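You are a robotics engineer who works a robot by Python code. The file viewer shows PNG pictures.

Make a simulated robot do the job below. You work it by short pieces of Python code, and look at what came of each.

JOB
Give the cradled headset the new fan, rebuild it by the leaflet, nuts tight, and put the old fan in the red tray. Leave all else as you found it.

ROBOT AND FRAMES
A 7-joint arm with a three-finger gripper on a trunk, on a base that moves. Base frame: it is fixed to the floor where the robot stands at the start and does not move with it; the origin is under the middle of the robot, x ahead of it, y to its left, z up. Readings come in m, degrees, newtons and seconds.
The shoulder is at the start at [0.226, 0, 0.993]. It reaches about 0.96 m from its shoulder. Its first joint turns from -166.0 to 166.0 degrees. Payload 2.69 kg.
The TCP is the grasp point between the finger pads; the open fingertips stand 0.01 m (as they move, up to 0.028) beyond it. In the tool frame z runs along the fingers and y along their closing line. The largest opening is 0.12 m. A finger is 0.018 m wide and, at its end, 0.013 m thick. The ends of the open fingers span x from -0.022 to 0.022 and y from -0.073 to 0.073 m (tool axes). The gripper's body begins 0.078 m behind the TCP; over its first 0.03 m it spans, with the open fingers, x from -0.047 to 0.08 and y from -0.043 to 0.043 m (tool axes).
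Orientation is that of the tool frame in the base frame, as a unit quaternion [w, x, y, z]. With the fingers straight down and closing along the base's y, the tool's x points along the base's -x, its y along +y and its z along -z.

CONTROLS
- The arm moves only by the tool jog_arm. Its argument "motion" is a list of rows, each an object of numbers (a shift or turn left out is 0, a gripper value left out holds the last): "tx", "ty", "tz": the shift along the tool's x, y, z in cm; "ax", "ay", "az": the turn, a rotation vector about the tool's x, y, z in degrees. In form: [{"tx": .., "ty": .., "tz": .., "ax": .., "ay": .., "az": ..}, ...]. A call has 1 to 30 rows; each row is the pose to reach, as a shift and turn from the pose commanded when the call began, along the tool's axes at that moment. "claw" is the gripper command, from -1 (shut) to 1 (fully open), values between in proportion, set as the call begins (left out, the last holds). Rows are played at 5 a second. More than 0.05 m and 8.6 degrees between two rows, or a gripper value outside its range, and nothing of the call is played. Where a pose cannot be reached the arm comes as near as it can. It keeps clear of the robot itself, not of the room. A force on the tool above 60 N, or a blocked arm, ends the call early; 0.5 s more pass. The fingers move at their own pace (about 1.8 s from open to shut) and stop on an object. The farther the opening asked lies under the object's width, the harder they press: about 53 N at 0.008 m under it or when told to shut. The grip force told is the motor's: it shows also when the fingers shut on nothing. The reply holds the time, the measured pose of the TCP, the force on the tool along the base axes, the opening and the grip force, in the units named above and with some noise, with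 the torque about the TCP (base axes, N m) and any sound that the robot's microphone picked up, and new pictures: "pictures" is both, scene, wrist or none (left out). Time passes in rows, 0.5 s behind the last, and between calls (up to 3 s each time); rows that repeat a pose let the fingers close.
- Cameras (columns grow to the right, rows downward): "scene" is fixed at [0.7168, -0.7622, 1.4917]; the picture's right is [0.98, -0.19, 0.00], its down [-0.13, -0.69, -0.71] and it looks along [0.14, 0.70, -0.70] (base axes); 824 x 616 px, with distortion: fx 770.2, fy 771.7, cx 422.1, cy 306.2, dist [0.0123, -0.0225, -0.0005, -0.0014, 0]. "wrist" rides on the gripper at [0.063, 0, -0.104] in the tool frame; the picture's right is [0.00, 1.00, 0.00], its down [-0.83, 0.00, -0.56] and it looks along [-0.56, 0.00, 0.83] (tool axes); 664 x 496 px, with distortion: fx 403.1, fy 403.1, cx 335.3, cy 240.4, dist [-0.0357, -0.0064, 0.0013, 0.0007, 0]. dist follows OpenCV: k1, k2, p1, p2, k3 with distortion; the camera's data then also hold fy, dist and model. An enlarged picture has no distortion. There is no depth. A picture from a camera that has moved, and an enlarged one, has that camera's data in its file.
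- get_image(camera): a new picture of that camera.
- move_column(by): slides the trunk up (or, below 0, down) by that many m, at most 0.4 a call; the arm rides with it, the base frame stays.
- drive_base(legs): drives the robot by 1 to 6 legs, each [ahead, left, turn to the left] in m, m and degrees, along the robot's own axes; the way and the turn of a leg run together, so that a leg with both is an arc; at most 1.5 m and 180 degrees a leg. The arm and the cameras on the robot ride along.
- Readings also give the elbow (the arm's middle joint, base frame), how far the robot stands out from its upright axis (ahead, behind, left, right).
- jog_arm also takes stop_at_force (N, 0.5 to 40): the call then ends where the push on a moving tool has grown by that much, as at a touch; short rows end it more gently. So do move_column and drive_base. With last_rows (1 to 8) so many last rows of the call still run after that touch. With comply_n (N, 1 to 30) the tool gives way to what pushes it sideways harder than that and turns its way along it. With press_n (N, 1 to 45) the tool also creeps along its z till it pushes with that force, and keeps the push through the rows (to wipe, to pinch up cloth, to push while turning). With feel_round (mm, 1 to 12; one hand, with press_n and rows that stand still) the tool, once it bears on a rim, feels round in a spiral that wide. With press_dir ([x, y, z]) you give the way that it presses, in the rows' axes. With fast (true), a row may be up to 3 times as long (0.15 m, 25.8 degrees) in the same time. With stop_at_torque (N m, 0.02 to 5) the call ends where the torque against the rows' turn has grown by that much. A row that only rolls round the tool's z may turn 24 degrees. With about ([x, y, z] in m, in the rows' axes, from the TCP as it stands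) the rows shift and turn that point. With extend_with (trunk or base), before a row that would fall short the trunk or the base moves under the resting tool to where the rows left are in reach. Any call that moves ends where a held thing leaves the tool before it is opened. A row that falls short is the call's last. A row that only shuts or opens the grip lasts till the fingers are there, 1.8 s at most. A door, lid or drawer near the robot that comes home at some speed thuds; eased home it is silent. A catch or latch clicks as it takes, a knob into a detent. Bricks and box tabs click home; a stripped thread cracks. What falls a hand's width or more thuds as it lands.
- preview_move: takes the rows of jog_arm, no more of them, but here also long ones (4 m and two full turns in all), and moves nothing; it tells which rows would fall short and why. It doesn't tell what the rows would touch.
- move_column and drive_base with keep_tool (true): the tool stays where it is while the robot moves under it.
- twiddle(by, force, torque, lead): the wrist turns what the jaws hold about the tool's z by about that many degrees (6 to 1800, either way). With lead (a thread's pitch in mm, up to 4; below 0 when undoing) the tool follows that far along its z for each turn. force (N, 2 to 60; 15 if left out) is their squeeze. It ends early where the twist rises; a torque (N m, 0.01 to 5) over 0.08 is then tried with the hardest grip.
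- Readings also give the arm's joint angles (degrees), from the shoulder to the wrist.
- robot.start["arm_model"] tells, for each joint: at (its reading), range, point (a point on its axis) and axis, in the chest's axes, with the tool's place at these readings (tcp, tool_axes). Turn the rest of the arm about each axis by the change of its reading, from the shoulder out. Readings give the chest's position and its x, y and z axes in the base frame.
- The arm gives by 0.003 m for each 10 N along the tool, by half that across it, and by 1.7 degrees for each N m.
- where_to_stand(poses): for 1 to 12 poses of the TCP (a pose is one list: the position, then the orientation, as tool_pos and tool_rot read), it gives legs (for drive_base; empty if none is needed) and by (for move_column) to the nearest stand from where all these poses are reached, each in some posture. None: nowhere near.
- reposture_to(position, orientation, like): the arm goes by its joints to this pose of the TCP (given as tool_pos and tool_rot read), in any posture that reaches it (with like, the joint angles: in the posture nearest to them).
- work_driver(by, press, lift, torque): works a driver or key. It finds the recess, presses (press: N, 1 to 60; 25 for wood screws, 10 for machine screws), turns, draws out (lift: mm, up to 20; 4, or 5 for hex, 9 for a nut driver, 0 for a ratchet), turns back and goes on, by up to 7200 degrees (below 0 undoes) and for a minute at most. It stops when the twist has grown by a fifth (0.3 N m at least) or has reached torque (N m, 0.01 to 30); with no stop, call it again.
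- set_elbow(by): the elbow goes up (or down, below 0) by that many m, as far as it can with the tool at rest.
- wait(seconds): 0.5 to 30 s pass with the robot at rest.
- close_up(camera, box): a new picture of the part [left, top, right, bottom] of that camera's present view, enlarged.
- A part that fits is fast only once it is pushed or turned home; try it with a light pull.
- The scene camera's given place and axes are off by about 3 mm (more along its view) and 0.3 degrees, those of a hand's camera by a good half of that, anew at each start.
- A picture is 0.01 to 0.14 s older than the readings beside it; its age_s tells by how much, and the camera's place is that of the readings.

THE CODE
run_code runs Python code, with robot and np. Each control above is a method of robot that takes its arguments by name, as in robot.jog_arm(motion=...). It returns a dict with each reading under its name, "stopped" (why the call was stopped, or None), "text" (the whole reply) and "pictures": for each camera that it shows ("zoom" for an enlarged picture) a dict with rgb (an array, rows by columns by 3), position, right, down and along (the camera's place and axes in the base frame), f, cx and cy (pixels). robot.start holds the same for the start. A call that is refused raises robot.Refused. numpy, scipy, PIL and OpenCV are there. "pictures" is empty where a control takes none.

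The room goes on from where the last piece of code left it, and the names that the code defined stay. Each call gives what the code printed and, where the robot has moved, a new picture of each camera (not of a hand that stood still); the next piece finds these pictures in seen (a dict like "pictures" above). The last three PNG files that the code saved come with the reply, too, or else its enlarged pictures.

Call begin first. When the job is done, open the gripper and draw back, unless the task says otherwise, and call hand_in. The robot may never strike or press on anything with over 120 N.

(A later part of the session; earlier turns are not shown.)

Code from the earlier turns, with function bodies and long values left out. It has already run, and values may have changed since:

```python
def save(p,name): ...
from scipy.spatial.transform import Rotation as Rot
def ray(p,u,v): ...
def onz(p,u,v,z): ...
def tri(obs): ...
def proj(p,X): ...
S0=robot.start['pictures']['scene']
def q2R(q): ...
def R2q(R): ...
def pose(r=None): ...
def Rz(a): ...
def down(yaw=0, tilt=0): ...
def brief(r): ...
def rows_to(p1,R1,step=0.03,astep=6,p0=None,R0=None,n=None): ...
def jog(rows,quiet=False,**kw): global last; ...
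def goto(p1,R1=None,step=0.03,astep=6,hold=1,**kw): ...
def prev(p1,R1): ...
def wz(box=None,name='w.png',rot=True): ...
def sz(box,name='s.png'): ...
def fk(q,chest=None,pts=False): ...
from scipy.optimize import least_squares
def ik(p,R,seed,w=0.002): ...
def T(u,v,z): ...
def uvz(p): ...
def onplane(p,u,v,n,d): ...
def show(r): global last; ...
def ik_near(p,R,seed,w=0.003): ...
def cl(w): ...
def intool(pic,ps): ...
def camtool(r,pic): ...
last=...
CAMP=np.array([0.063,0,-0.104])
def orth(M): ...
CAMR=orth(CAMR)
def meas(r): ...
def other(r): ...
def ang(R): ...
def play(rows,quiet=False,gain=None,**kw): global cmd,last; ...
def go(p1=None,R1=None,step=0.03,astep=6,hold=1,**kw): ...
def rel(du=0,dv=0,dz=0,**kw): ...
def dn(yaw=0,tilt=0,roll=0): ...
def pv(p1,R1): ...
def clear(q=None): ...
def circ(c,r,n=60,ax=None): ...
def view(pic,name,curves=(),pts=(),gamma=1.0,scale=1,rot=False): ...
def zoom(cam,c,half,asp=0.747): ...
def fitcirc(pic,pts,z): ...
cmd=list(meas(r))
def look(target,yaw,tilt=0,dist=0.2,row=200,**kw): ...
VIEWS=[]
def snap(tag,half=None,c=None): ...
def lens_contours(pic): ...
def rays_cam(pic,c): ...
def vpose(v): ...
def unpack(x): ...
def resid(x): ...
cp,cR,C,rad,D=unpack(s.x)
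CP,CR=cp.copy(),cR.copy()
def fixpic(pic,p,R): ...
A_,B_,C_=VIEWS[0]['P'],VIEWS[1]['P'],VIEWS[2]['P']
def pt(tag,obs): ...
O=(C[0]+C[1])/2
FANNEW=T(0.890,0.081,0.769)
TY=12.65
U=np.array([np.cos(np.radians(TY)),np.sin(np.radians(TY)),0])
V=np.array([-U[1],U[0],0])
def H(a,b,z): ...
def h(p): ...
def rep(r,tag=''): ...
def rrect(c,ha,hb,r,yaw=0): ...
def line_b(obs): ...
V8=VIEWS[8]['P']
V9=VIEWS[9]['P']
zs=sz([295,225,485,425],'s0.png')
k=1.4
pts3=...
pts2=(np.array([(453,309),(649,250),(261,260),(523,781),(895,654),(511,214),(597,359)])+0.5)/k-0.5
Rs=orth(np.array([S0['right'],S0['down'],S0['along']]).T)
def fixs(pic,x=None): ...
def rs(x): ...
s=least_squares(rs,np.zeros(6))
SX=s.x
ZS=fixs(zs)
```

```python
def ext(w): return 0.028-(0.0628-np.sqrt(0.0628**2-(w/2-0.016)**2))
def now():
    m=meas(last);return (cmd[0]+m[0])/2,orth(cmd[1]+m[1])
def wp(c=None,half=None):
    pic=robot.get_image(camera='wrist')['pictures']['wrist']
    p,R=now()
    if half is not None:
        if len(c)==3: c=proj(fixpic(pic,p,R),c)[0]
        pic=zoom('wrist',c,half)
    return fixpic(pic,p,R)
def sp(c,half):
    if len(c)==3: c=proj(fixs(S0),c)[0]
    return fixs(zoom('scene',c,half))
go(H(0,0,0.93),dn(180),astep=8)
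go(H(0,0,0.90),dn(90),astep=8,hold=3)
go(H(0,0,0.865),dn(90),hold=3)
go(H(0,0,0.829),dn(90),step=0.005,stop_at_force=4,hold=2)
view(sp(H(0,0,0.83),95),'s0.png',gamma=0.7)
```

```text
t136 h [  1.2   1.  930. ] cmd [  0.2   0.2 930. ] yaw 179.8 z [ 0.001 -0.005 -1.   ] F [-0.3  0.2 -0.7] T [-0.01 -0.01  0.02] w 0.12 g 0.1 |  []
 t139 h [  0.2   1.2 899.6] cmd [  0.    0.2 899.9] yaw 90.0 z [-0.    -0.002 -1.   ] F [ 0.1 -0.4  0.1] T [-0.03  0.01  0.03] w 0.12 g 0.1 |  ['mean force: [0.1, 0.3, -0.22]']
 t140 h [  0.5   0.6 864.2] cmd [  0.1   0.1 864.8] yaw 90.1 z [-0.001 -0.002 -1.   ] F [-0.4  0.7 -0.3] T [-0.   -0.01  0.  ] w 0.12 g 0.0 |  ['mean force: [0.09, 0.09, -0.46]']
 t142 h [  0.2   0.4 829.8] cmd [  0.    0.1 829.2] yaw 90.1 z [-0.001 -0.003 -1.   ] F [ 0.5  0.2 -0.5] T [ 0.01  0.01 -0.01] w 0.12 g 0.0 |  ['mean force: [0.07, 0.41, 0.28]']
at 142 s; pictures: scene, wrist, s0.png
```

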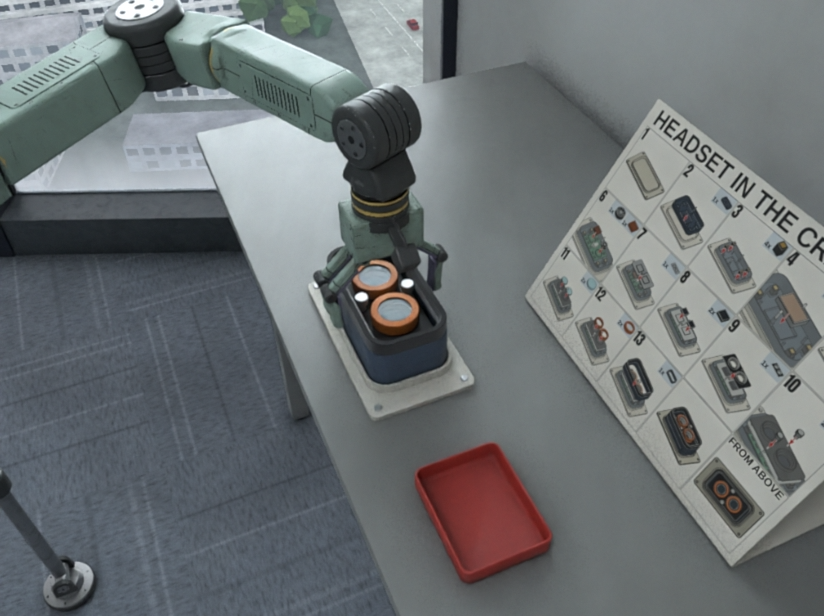

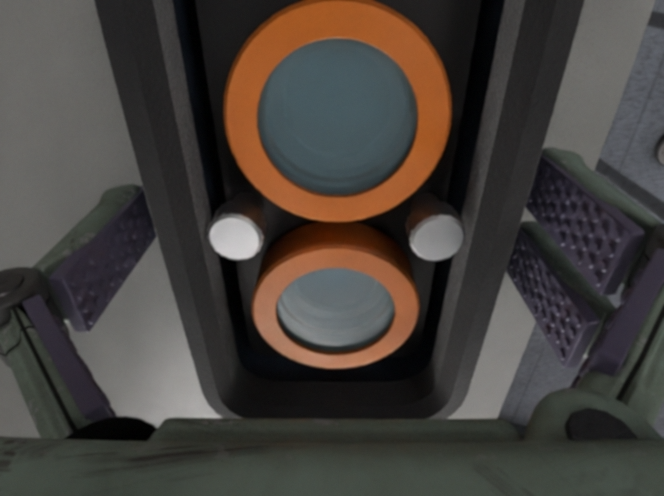

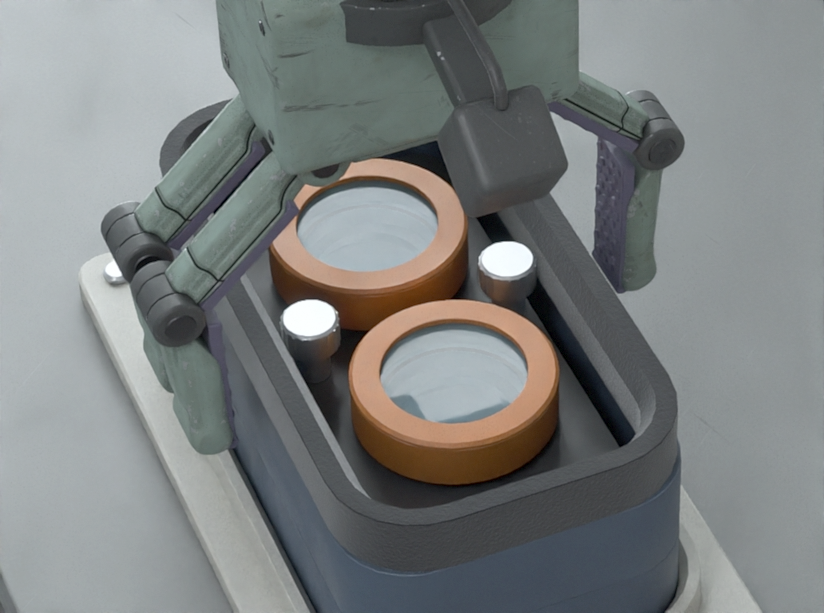

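```python
play([{}]*5,claw=cl(0.0975))
HOOD_GRIP=dict(cmd=(cmd[0].copy(),cmd[1].copy()),meas=meas(last),w=last['width'])
HOOD_PIC0=wp()
rel(0,0,0.008,step=0.001,stop_at_force=12,hold=3)
view(sp(H(0,0,0.82),95),'s0.png',gamma=0.7)
```

```text
t144 h [  0.1   0.3 829.9] cmd [  0.    0.1 829.3] yaw 90.0 z [-0.001 -0.003 -1.   ] F [-0.6  0.3  0. ] T [0.03 0.03 0.  ] w 0.1003 g 9.3 |  ['mean force: [-0.36, -0.11, 0.29]']
 t146 h [  0.4  -0.5 835.6] cmd [  0.    0.1 837.3] yaw 90.1 z [-0.003 -0.001 -1.   ] F [-1.   0.8 -4.8] T [ 0.06  0.05 -0.03] w 0.1003 g 9.2 |  ['mean force: [-0.17, 0.54, -5.46]']
at 146 s; pictures: scene, wrist, s0.png
```

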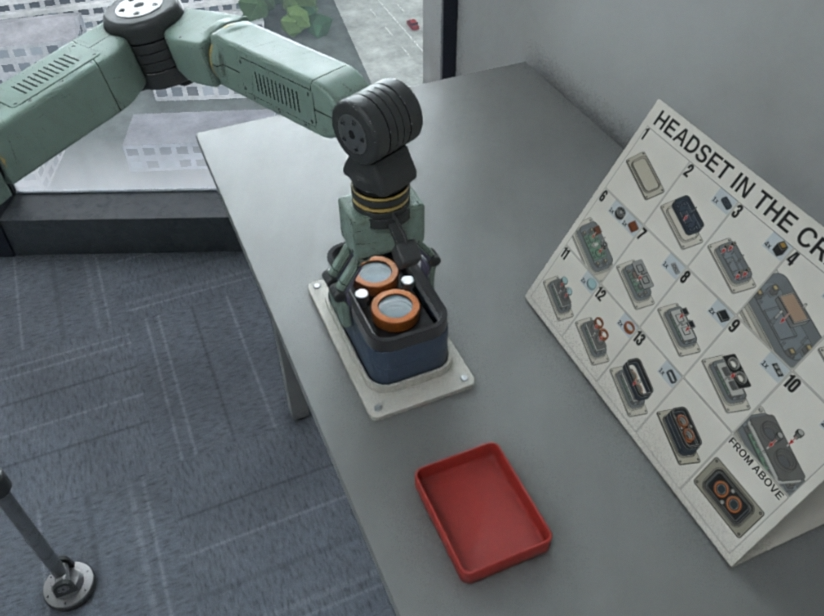

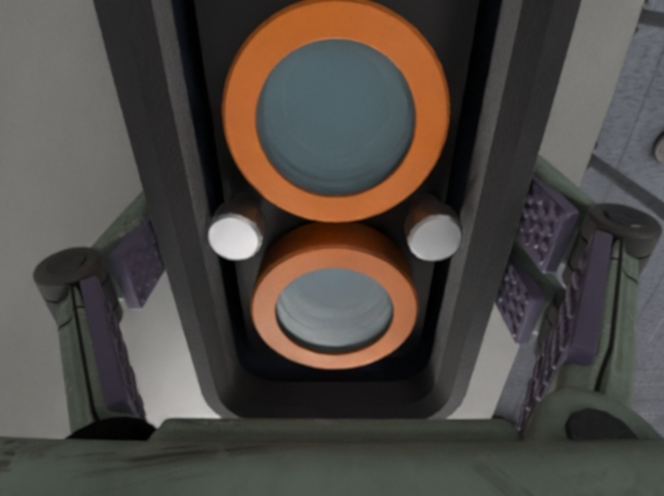

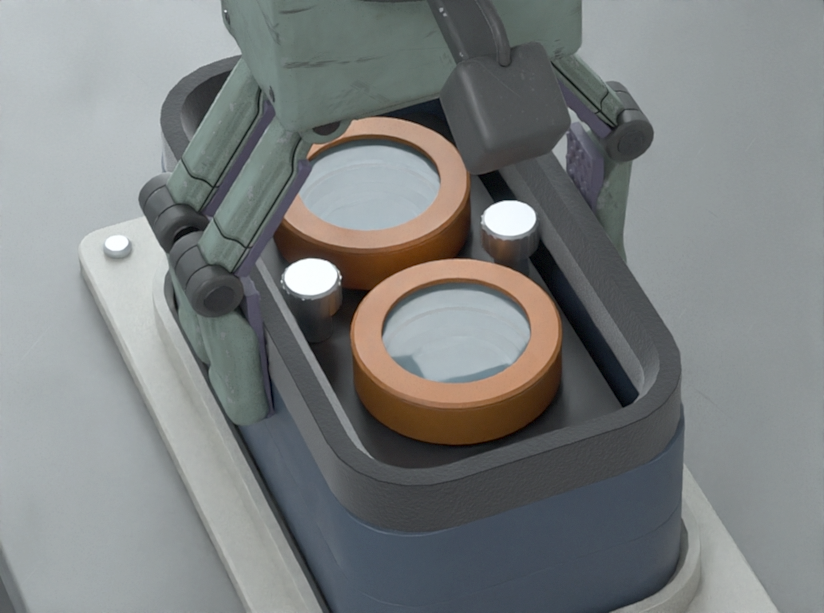

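```python
z1=sp(H(-0.05,-0.04,0.805),69)
view(z1,'s0.png',gamma=0.55,scale=1.3)
rel(0,0,-0.008,step=0.001,hold=3)
z1=sp(H(-0.05,-0.04,0.805),69)
view(z1,'s1.png',gamma=0.55,scale=1.3,curves=[rrect(H(0,0,0.802),0.0505,0.0925,0.024)[7:24]])
```

```text
t149 h [  0.8   0.1 829.8] cmd [  0.    0.1 829.3] yaw 90.0 z [-0.001 -0.003 -1.   ] F [ 0.2  1.2 -0.1] T [ 0.02  0.02 -0.06] w 0.1003 g 9.7 |  ['mean force: [-0.65, 0.26, -0.3]']
at 149 s; pictures: scene, wrist, s0.png, s1.png
```

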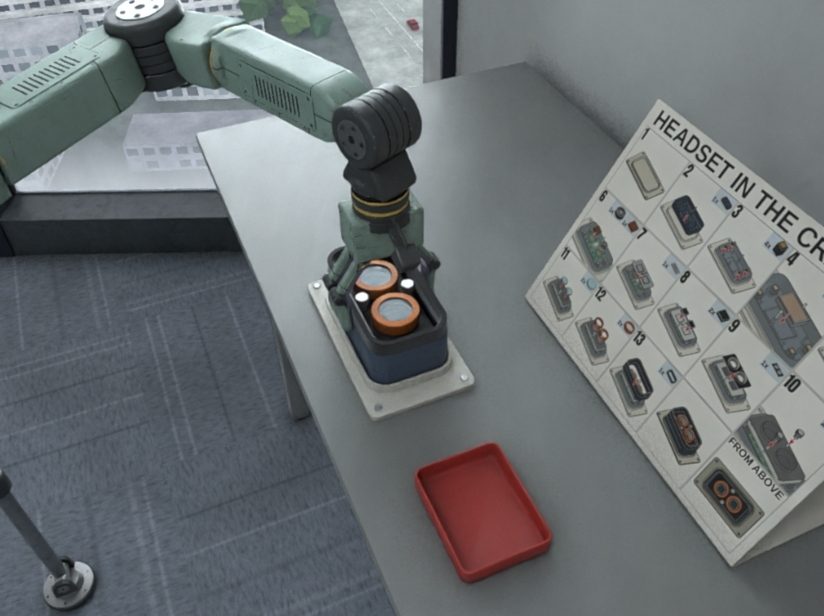

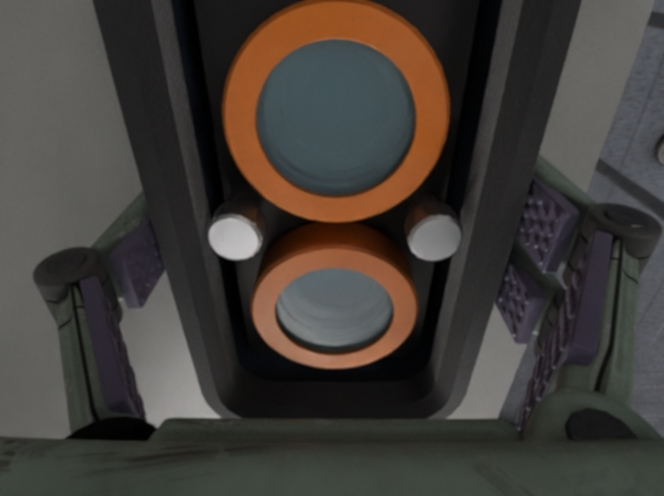

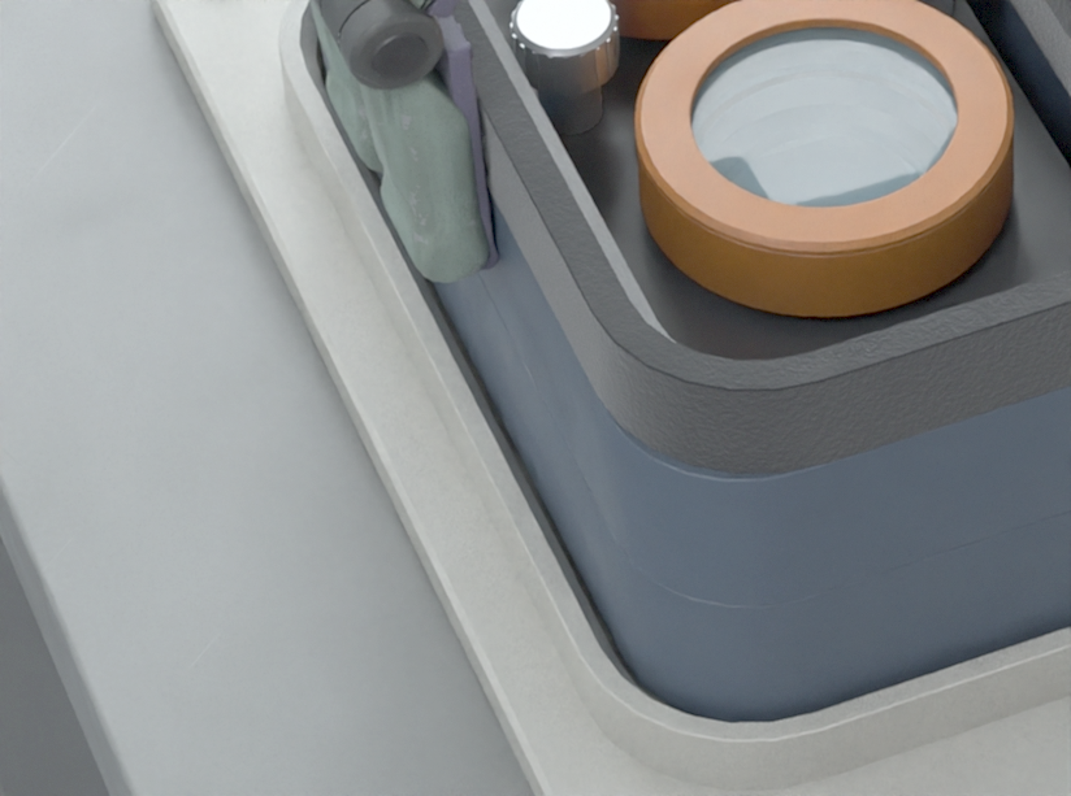

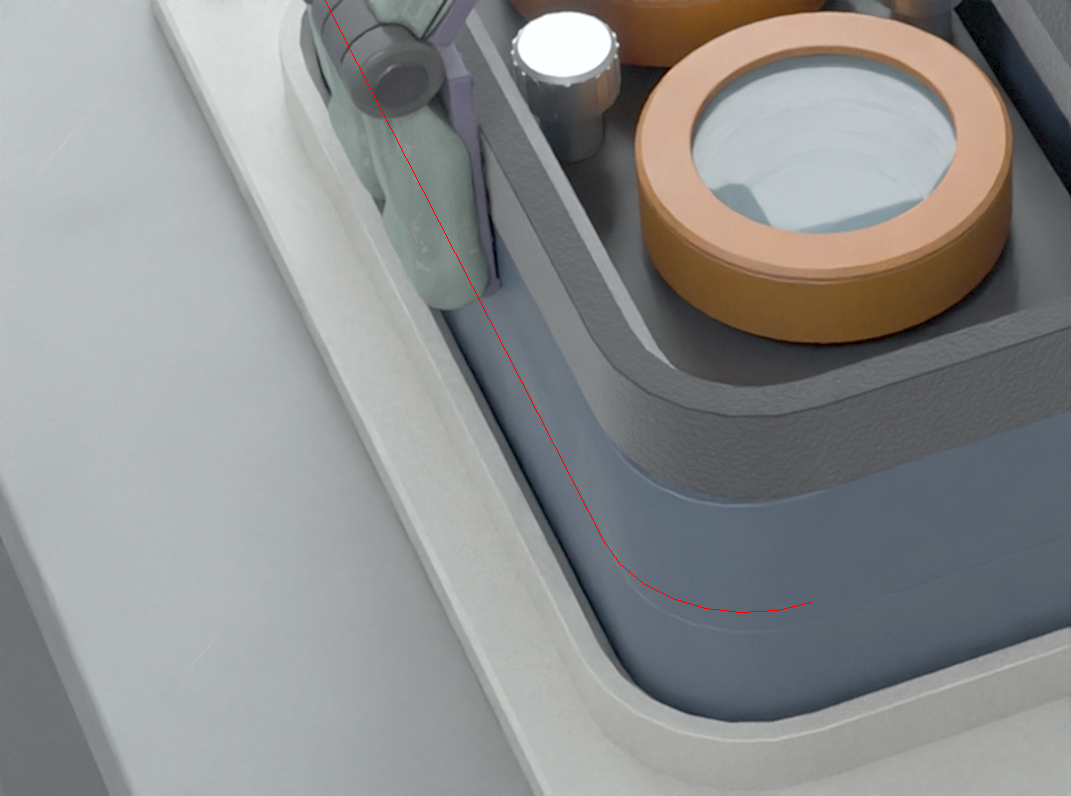

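```python
play([{}]*3,claw=1)
rel(0,0,0.09)
# leaflet panel centres
L0=H(0,0,0)
def leaf(s,t):  # s: 0 left..1 right, t: 0 bottom..1 top
    u=0.965+0.153*t;v=-0.262-0.422*s
    a=np.radians(12.4);return np.array([u*np.cos(a)-v*np.sin(a),u*np.sin(a)+v*np.cos(a),0.76+0.268*t])
tg=leaf(0.5,0.2)
R=dn(0,-20);d=CAMR@np.array([0,(200-240.4)/403.1,1]);d/=np.linalg.norm(d);p=tg-R@(CAMP+d*0.26)
print(h(p));pv(p,R)
go(H(0,-0.1,0.95),dn(0,-10),astep=8)
go(p,R,hold=2)
view(wp(leaf(0.5,0.16),66),'w0.png',rot=True,scale=1.5,gamma=0.75)
view(wp(leaf(0.31,0.16),66),'w1.png',rot=True,scale=1.5,gamma=0.75)
view(wp(leaf(0.69,0.44),60),'w2.png',rot=True,scale=1.5,gamma=0.75)
```

```text
t150 h [  0.8   0.1 829.7] cmd [  0.2   0.1 829.4] yaw 90.0 z [-0.001 -0.002 -1.   ] F [ 0.3 -0.2 -0.3] T [-0.02  0.01 -0.04] w 0.1197 g 0.1 |  ['mean force: [-0.03, 0.06, -0.21]']
 t151 h [ -0.7  -1.2 921.3] cmd [  0.2   0.1 919.4] yaw 90.0 z [-0.001 -0.003 -1.   ] F [-0.2 -0.1  1. ] T [ 0.01 -0.   -0.02] w 0.1197 g 0.0 |  []
[ 0.1332 -0.2239  0.9112]
every row is in reach
 t154 h [ -0.8 -99.9 950.3] cmd [  -0.2 -100.   950.1] yaw -0.3 z [ 0.172  0.002 -0.985] F [ 0.5  0.1 -0.4] T [-0.01 -0.01  0.03] w 0.1197 g 0.0 |  []
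 t156 h [ 132.8 -222.9  910.9] cmd [ 133.2 -223.7  911.1] yaw -0.0 z [ 0.342  0.    -0.94 ] F [ 0.4 -0.6 -0.3] T [-0.02 -0.04 -0.01] w 0.1197 g 0.0 |  ['mean force: [0.45, 0.09, -0.17]']
at 156 s; pictures: scene, wrist, w0.png, w1.png, w2.png
```

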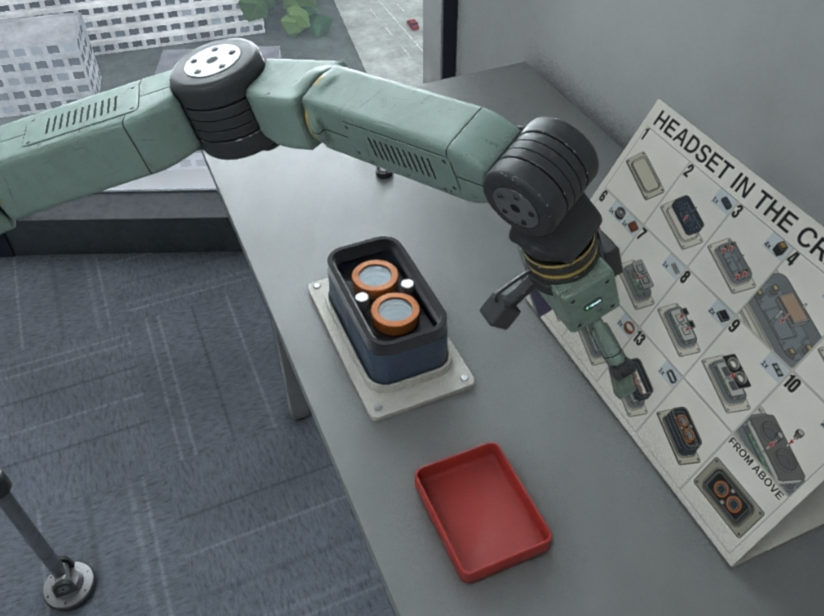

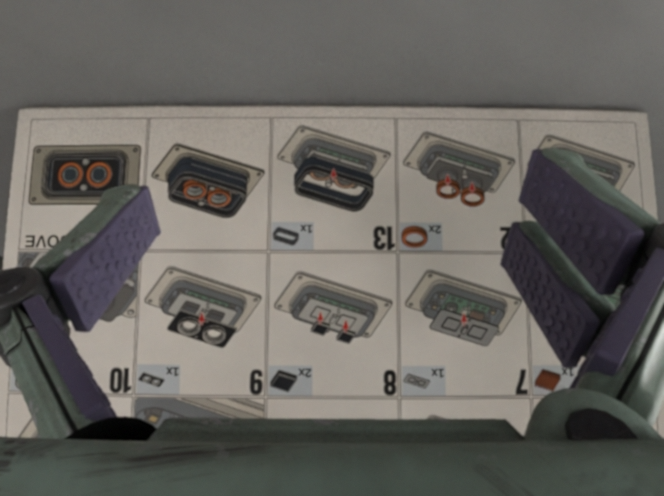

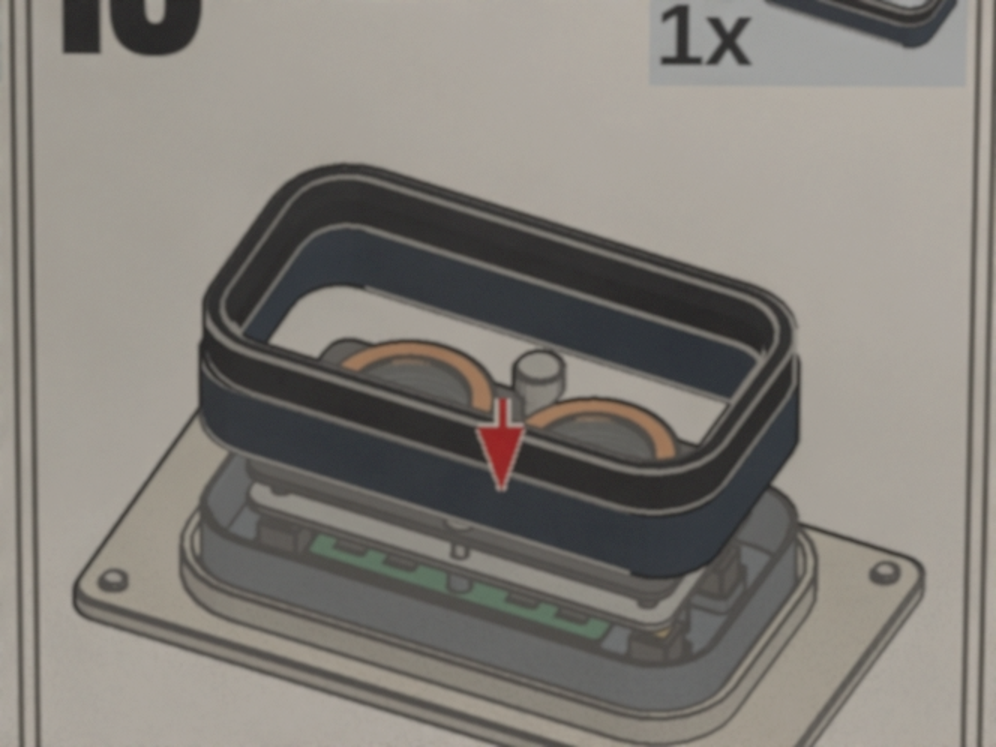

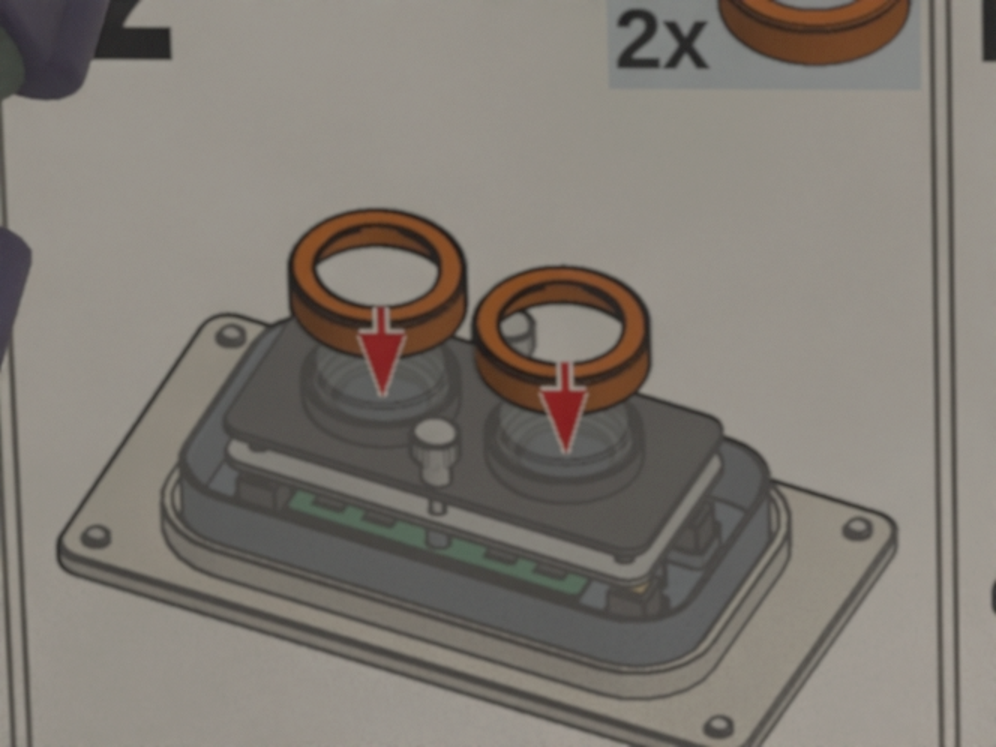

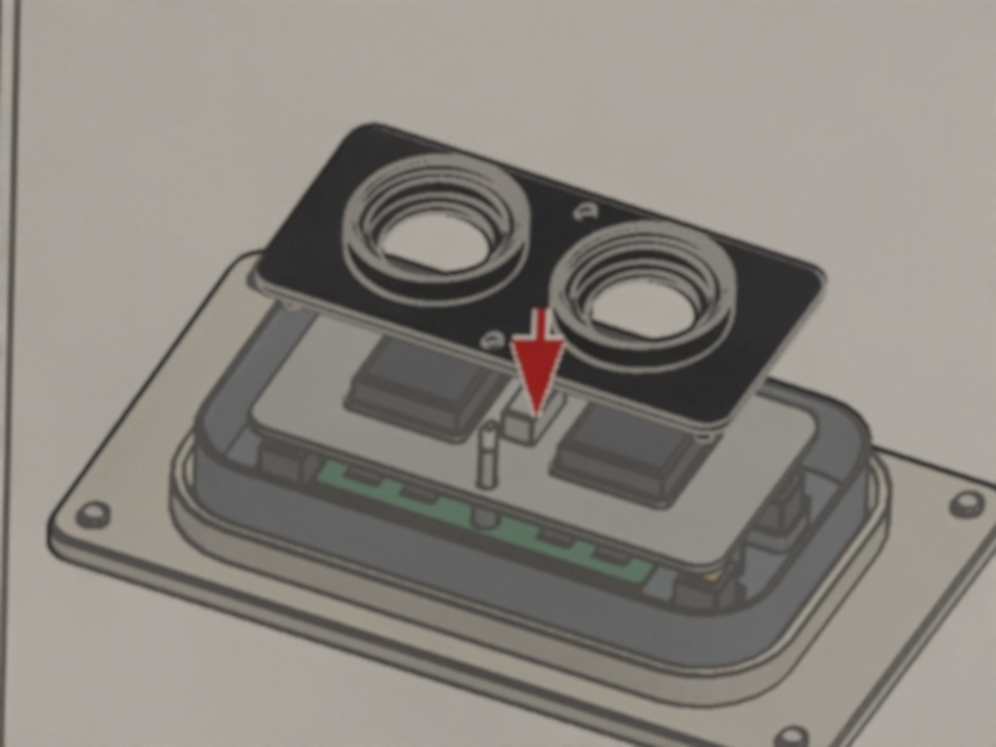

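```python
go(H(0.02,-0.1,0.95),dn(0,0),astep=8)
go(H(0,0,0.90),dn(90),astep=8,hold=3)
go(H(0,0,0.865),dn(90),hold=2)
go(H(0,0,0.829),dn(90),step=0.005,stop_at_force=4,hold=2)
play([{}]*6,claw=cl(0.093))
import re
def mf(r=None):
    r=r or last
    m=re.search(r'mean force: \[([^\]]*)\]',r['text'])
    return uvz([float(x) for x in m.group(1).split(',')]) if m else uvz(r['contact_force'])
for i in range(5):
    rel(0.001,0,0,hold=3)
    print('   F',mf())
    if abs(mf()[0])>8: break
view(sp(H(0,-0.04,0.805),69),'s0.png',gamma=0.6)
```

```text
t158 h [  20.5 -101.2  951. ] cmd [  20.1 -100.2  950.2] yaw -0.1 z [ 0.002 -0.001 -1.   ] F [-0.2 -0.4  0.2] T [ 0.    0.   -0.04] w 0.1197 g 0.0 |  []
 t161 h [  0.    0.3 899.2] cmd [  0.    0.1 899.8] yaw 89.9 z [ 0.003  0.004 -1.   ] F [-0.4 -0.5  0.1] T [ 0.03 -0.02  0.01] w 0.1197 g 0.0 |  ['mean force: [0.06, -0.17, 0.11]']
 t162 h [ -0.3  -0.  865.7] cmd [ -0.1  -0.  865.1] yaw 89.8 z [ 0.003  0.004 -1.   ] F [-0.3 -0.  -0.7] T [-0.02  0.02  0.03] w 0.1197 g 0.0 |  ['mean force: [-0.19, 0.03, -0.4]']
 t164 h [  0.2  -1.2 828.3] cmd [  0.   -0.2 828.9] yaw 89.9 z [ 0.004  0.004 -1.   ] F [-0.4  0.1 -0.9] T [-0.01  0.01  0.  ] w 0.1197 g 0.1 |  ['mean force: [0.21, -0.17, 0.13]']
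 t166 h [  0.2  -1.3 828.5] cmd [  0.1  -0.5 828.8] yaw 89.9 z [ 0.004  0.004 -1.   ] F [ 0.1 -0.2  0.3] T [ 0.01 -0.01 -0.04] w 0.0999 g 40.6 |  ['mean force: [-0.03, -0.13, 0.22]']
 t167 h [  0.1  -1.3 828.5] cmd [  1.1  -0.5 828.8] yaw 89.9 z [ 0.004  0.004 -1.   ] F [ 0.   0.5 -0.4] T [ 0.01 -0.   -0.01] w 0.0999 g 40.1 |  ['mean force: [0.35, 0.09, 0.27]']
   F [0.3612 0.0112 0.27  ]
 t168 h [  0.2  -1.3 828.5] cmd [  2.1  -0.5 828.8] yaw 89.9 z [ 0.003  0.003 -1.   ] F [-3.  -0.8  1.3] T [-0.   -0.01  0.01] w 0.0999 g 39.8 |  ['mean force: [-2.79, -0.79, 0.06]']
   F [-2.8953 -0.1598  0.06  ]
 t169 h [  1.   -0.6 828. ] cmd [  3.1  -0.5 828.8] yaw 89.9 z [ 0.     0.003 -1.   ] F [-5.7  0.8  0.9] T [0.03 0.06 0.07] w 0.0999 g 40.0 |  ['mean force: [-5.15, -1.09, 0.77]']
   F [-5.2637  0.0643  0.77  ]
 t170 h [  1.4   0.2 828.7] cmd [  4.1  -0.5 828.8] yaw 89.8 z [-0.007  0.005 -1.   ] F [-9.3 -0.5  2.6] T [0.01 0.2  0.04] w 0.0999 g 39.9 |  ['mean force: [-8.32, -2.02, 0.85]']
   F [-8.5604 -0.1489  0.85  ]
at 170 s; pictures: scene, wrist, s0.png
```

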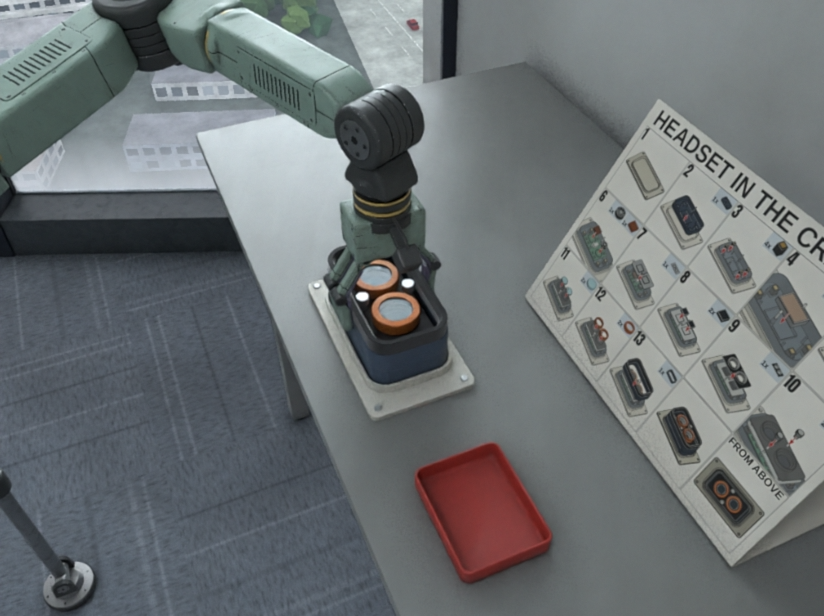

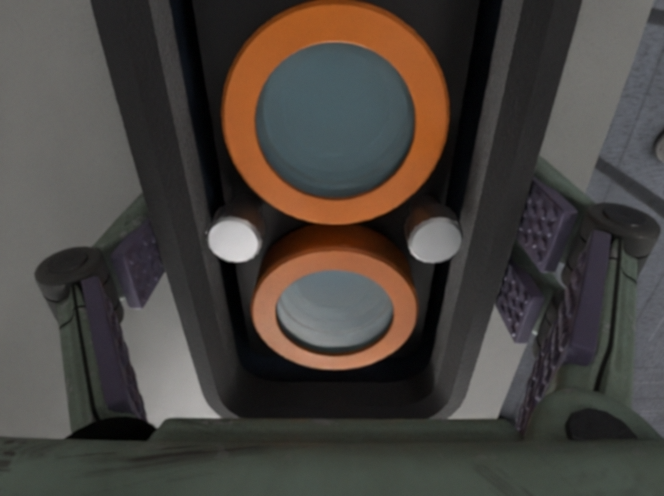

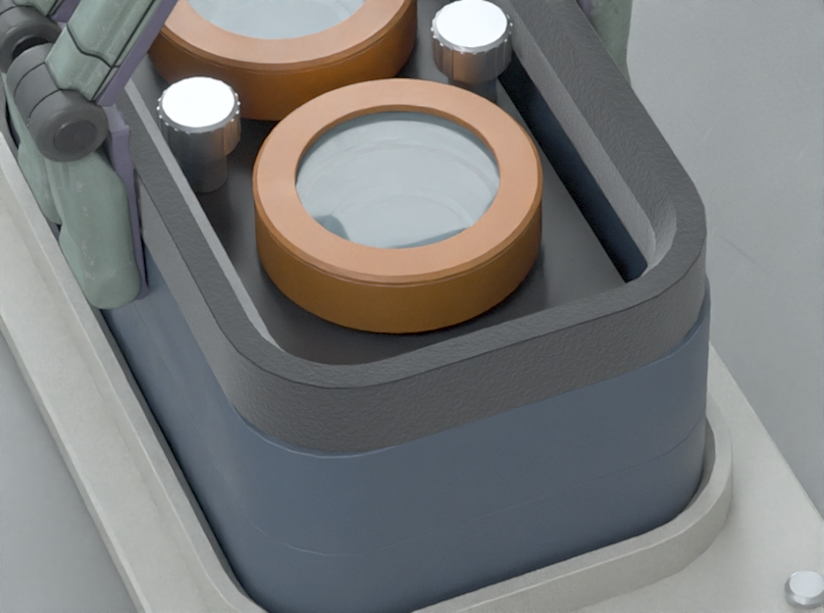

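```python
def ringc():
    cs=lens_contours(last['pictures']['wrist'])
    return [(c.mean(0).round(1).tolist(),round(float(np.ptp(c[:,0])),1)) for c in cs]
for i in range(7):
    rel(0,0,0.001,hold=3,quiet=True)
    print(i,(h(meas(last)[0])*1000).round(1),'F',mf().round(1),uvz(last['wrist_torque']).round(2),ringc(),other(last)[1:],last['stopped'])
view(sp(H(0,-0.04,0.805),69),'s0.png',gamma=0.6)
```

```text
0 [  0.8   0.9 829.3] F [-8.9 -0.8  0.4] [-0.01  0.21  0.08] [([334.3, 117.6], 158.0), ([333.5, 310.1], 118.0)] [] None
1 [ -0.3  -0.  829.7] F [-8.2 -0.9 -1.7] [0.   0.3  0.04] [([334.4, 117.6], 158.0), ([333.5, 310.1], 118.0)] [] None
2 [ -0.2  -0.  829.8] F [-7.5  0.7 -3.5] [-0.01  0.37  0.03] [([334.4, 117.7], 158.0), ([333.5, 310.0], 118.0)] [] None
3 [  0.6   0.  830.1] F [-7.4  1.  -5.2] [-0.01  0.42  0.  ] [([334.4, 117.6], 158.0), ([333.9, 309.9], 118.0)] [] None
4 [  2.9  -0.7 833.2] F [-5.2  0.9 -1.8] [ 0.01  0.02 -0.06] [([342.4, 114.6], 153.0), ([339.8, 301.8], 115.0)] ['heard: pop'] None
5 [  3.   -0.5 833.5] F [-3.2 -1.  -1. ] [0.02 0.01 0.  ] [([342.5, 113.8], 152.0), ([339.7, 301.0], 115.0)] [] None
6 [  3.8  -0.3 835.9] F [-2.4  0.6 -1.8] [-0.   -0.02 -0.02] [([342.1, 112.9], 151.0), ([339.5, 299.2], 114.0)] [] None
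at 176 s; pictures: scene, wrist, s0.png
```

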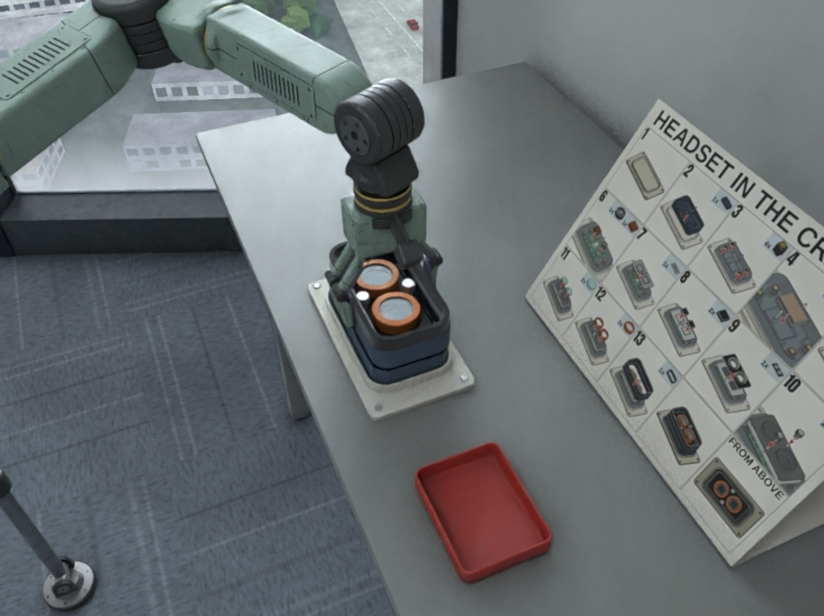

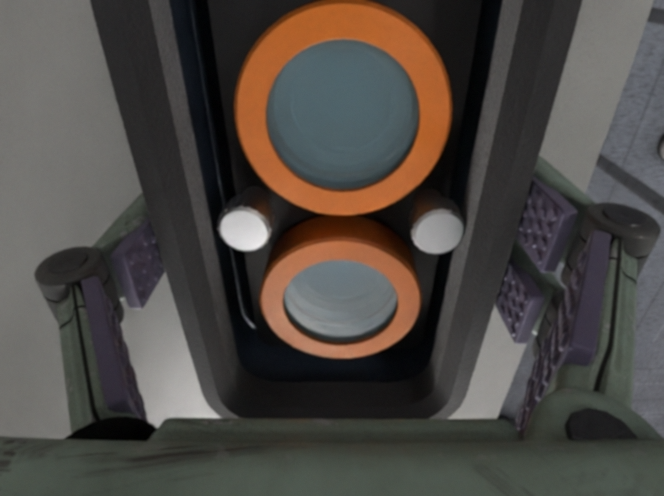

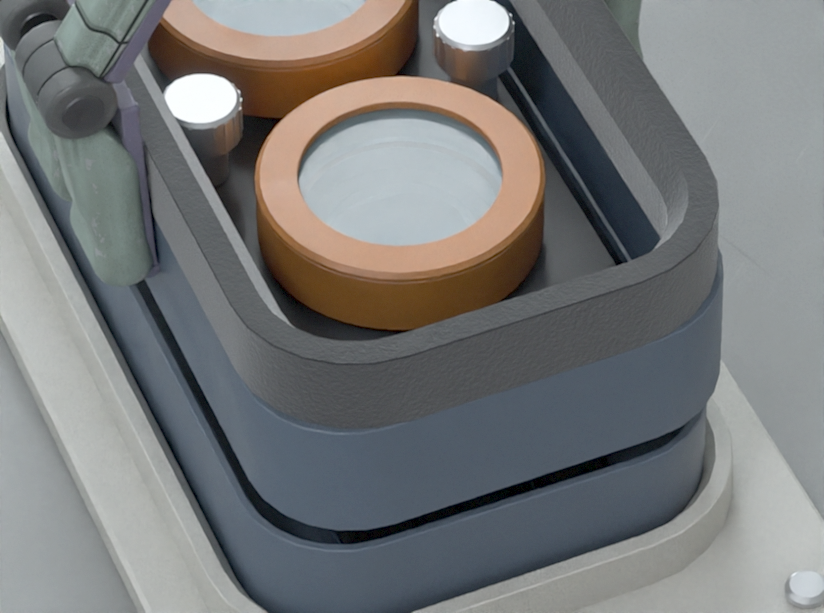

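```python
rel(-0.0035,0,0,hold=3)
rel(0,0,0.02,step=0.002,stop_at_force=4,hold=2)
rel(0,0,0.04,step=0.004,stop_at_force=4,hold=3)
view(sp(H(0,0,0.83),100),'s0.png',gamma=0.6)
```

```text
t177 h [  1.5  -0.1 835.8] cmd [  0.6  -0.5 835.8] yaw 89.8 z [ 0.002  0.004 -1.   ] F [-0.7 -0.1 -0.4] T [-0.03  0.01  0.05] w 0.0999 g 40.0 |  ['mean force: [0.29, 0.17, -0.55]']
 t180 h [  0.8  -0.9 855.9] cmd [  0.6  -0.5 855.8] yaw 89.9 z [ 0.003  0.003 -1.   ] F [ 0.  -0.8 -0.2] T [ 0.03  0.02 -0.01] w 0.0999 g 39.9 |  ['mean force: [-0.1, 0.06, -0.82]']
 t183 h [  0.8  -0.1 895. ] cmd [  0.6  -0.5 895.8] yaw 89.9 z [ 0.003  0.004 -1.   ] F [ 0.2  0.3 -0.6] T [-0.02  0.03 -0.02] w 0.0999 g 39.7 |  ['mean force: [0.04, 0.44, -0.7]']
at 183 s; pictures: scene, wrist, s0.png
```

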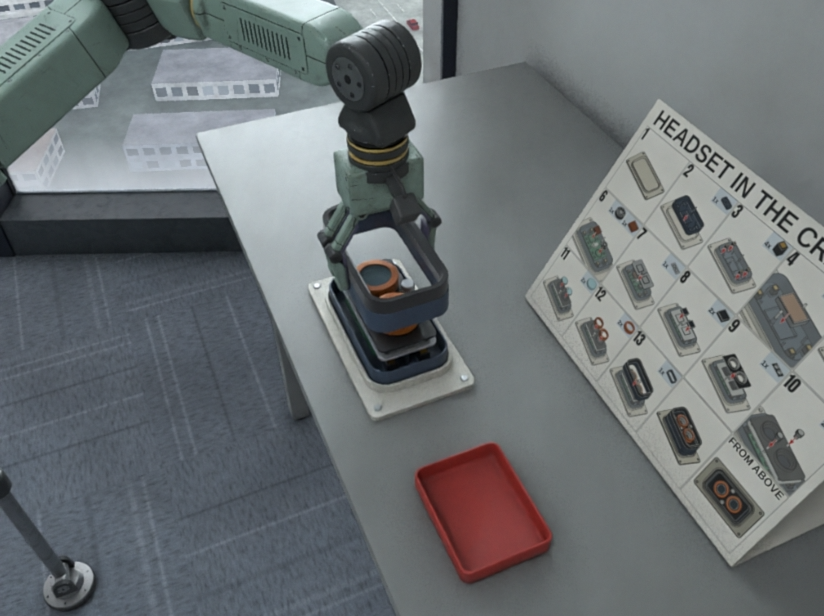

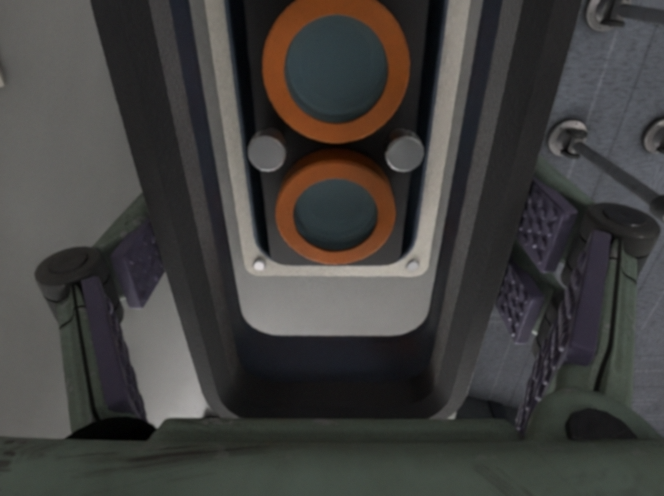

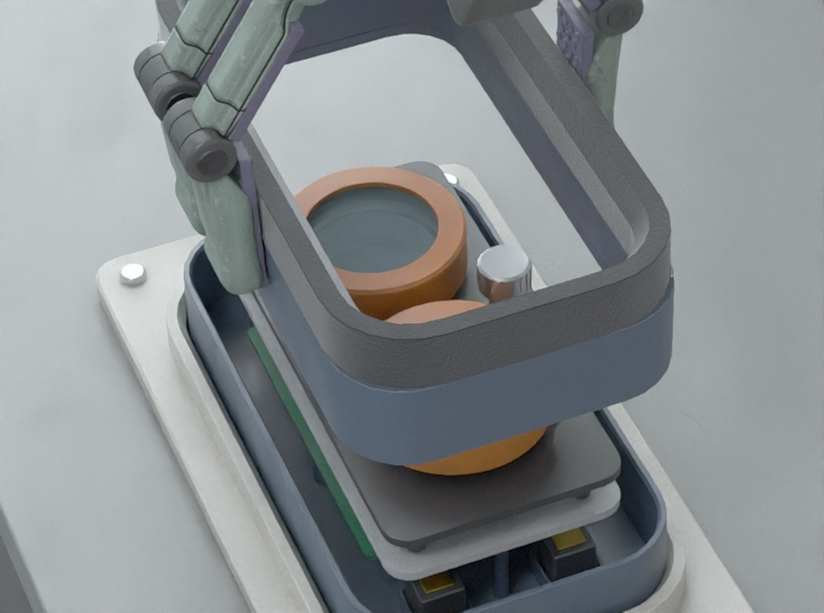

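```python
HOOD_PIC1=wp()
go(H(-0.04,0.45,0.90),dn(90),step=0.025)
go(H(-0.04,0.45,0.805),dn(90),step=0.015,hold=2)
rel(0,0,-0.022,step=0.001,stop_at_force=2.5,hold=0)
HOOD_PUT=(cmd[0].copy(),cmd[1].copy())
view(sp(H(-0.04,0.45,0.78),80),'s0.png',gamma=0.8)
```

```text
t187 h [-42.1 449.3 900.1] cmd [-40.4 449.9 900. ] yaw 90.2 z [ 0.001 -0.001 -1.   ] F [ 0.1 -0.1 -0.7] T [ 0.03  0.   -0.05] w 0.0999 g 40.1 |  []
 t189 h [-41.4 449.8 805.9] cmd [-40.3 450.  805.2] yaw 90.3 z [ 0. -0. -1.] F [ 0.   0.5 -0.4] T [-0.04 -0.02  0.01] w 0.0999 g 39.5 |  ['mean force: [0.29, 0.17, -1.46]']
 t192 h [-40.1 450.3 794.9] cmd [-40.1 450.3 794.9] yaw 90.3 z [ 0.002  0.004 -1.   ] F [-0.   0.3  0.4] T [ 0.08 -0.01  0.  ] w 0.0999 g 39.7 | stopped in row 13: the force on the tool changed by as much as was ask []
at 192 s; pictures: scene, wrist, s0.png
```

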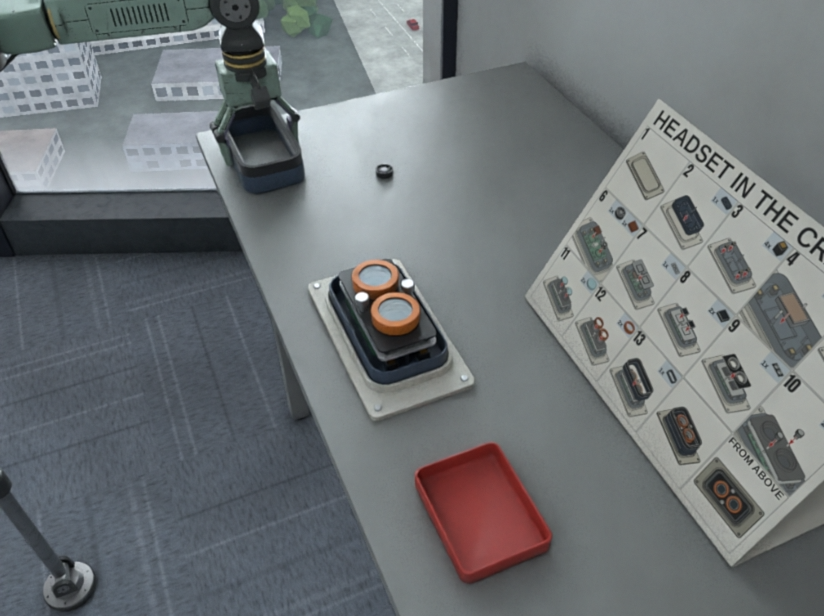

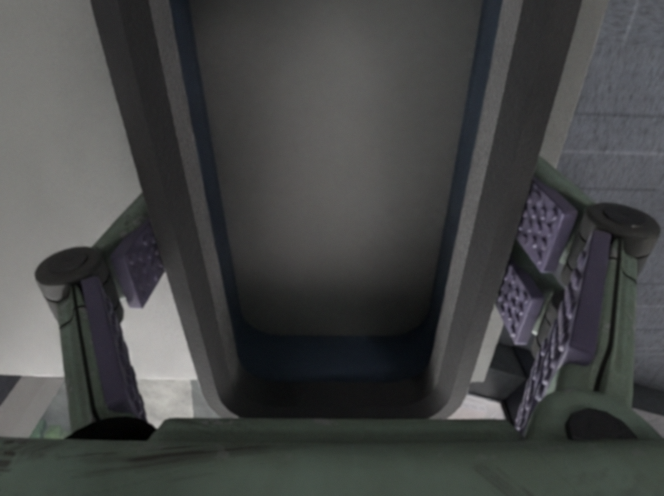

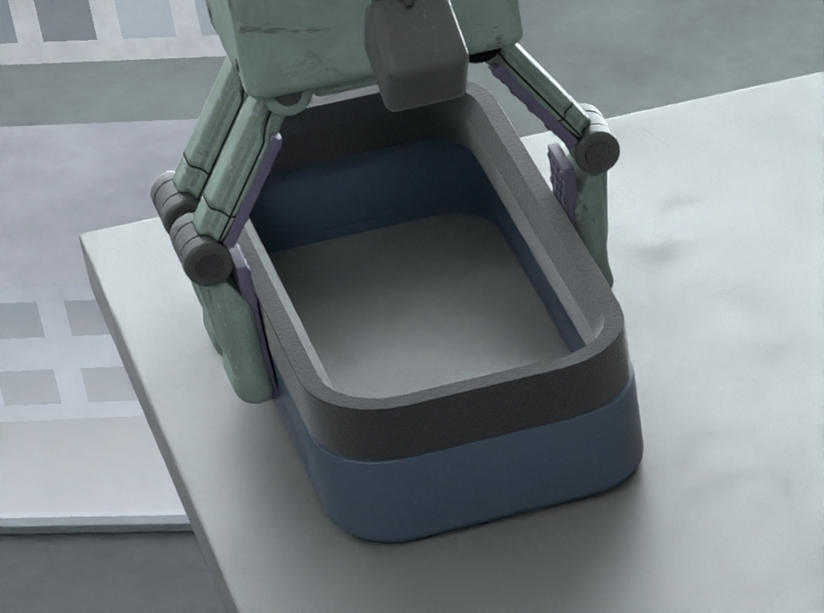

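```python
play([{}]*4,claw=1)
rel(0,0,0.10,step=0.015)
look(H(0,0,0.82),90,20,0.23,hold=3)
A1=wp(H(0,0,0.82),200);view(A1,'w0.png',gamma=0.6,scale=1.3)
look(H(0,0,0.82),0,-15,0.23,row=230,hold=3,astep=8)
A2=wp(H(0,0,0.81),180);view(A2,'w1.png',gamma=0.6,scale=1.5,rot=True)
A3=sp(H(0,0,0.81),75);view(A3,'s0.png',gamma=0.6,scale=1.3)
```

```text
t194 h [-39.7 450.  794.9] cmd [-40.  450.3 794.9] yaw 90.3 z [-0.    -0.005 -1.   ] F [ 0.   0.  -0.5] T [ 0.01 -0.    0.01] w 0.1199 g 0.2 |  ['mean force: [-0.06, -0.01, 0.15]']
 t196 h [-40.7 451.  895. ] cmd [-40.  450.3 894.9] yaw 90.3 z [-0.    -0.003 -1.   ] F [ 0.1  0.6 -0.4] T [-0.01  0.   -0.01] w 0.1199 g 0.0 |  []
 t200 h [ -2.4  -9.1 928.8] cmd [ -0.1  -8.7 928.5] yaw 89.8 z [-0.006 -0.343 -0.939] F [ 0.1 -0.1 -0.9] T [ 0.01  0.01 -0.03] w 0.1199 g 0.0 |  ['mean force: [0.33, -0.19, 0.01]']
 t203 h [-83.4  -0.1 893.1] cmd [-81.7  -0.4 892.1] yaw -0.2 z [ 0.255 -0.003 -0.967] F [ 1.  -0.6  0.3] T [ 0.    0.02 -0.01] w 0.1199 g 0.0 |  ['mean force: [-0.15, 0.08, 0.21]']
at 203 s; pictures: scene, wrist, w0.png, w1.png, s0.png
```

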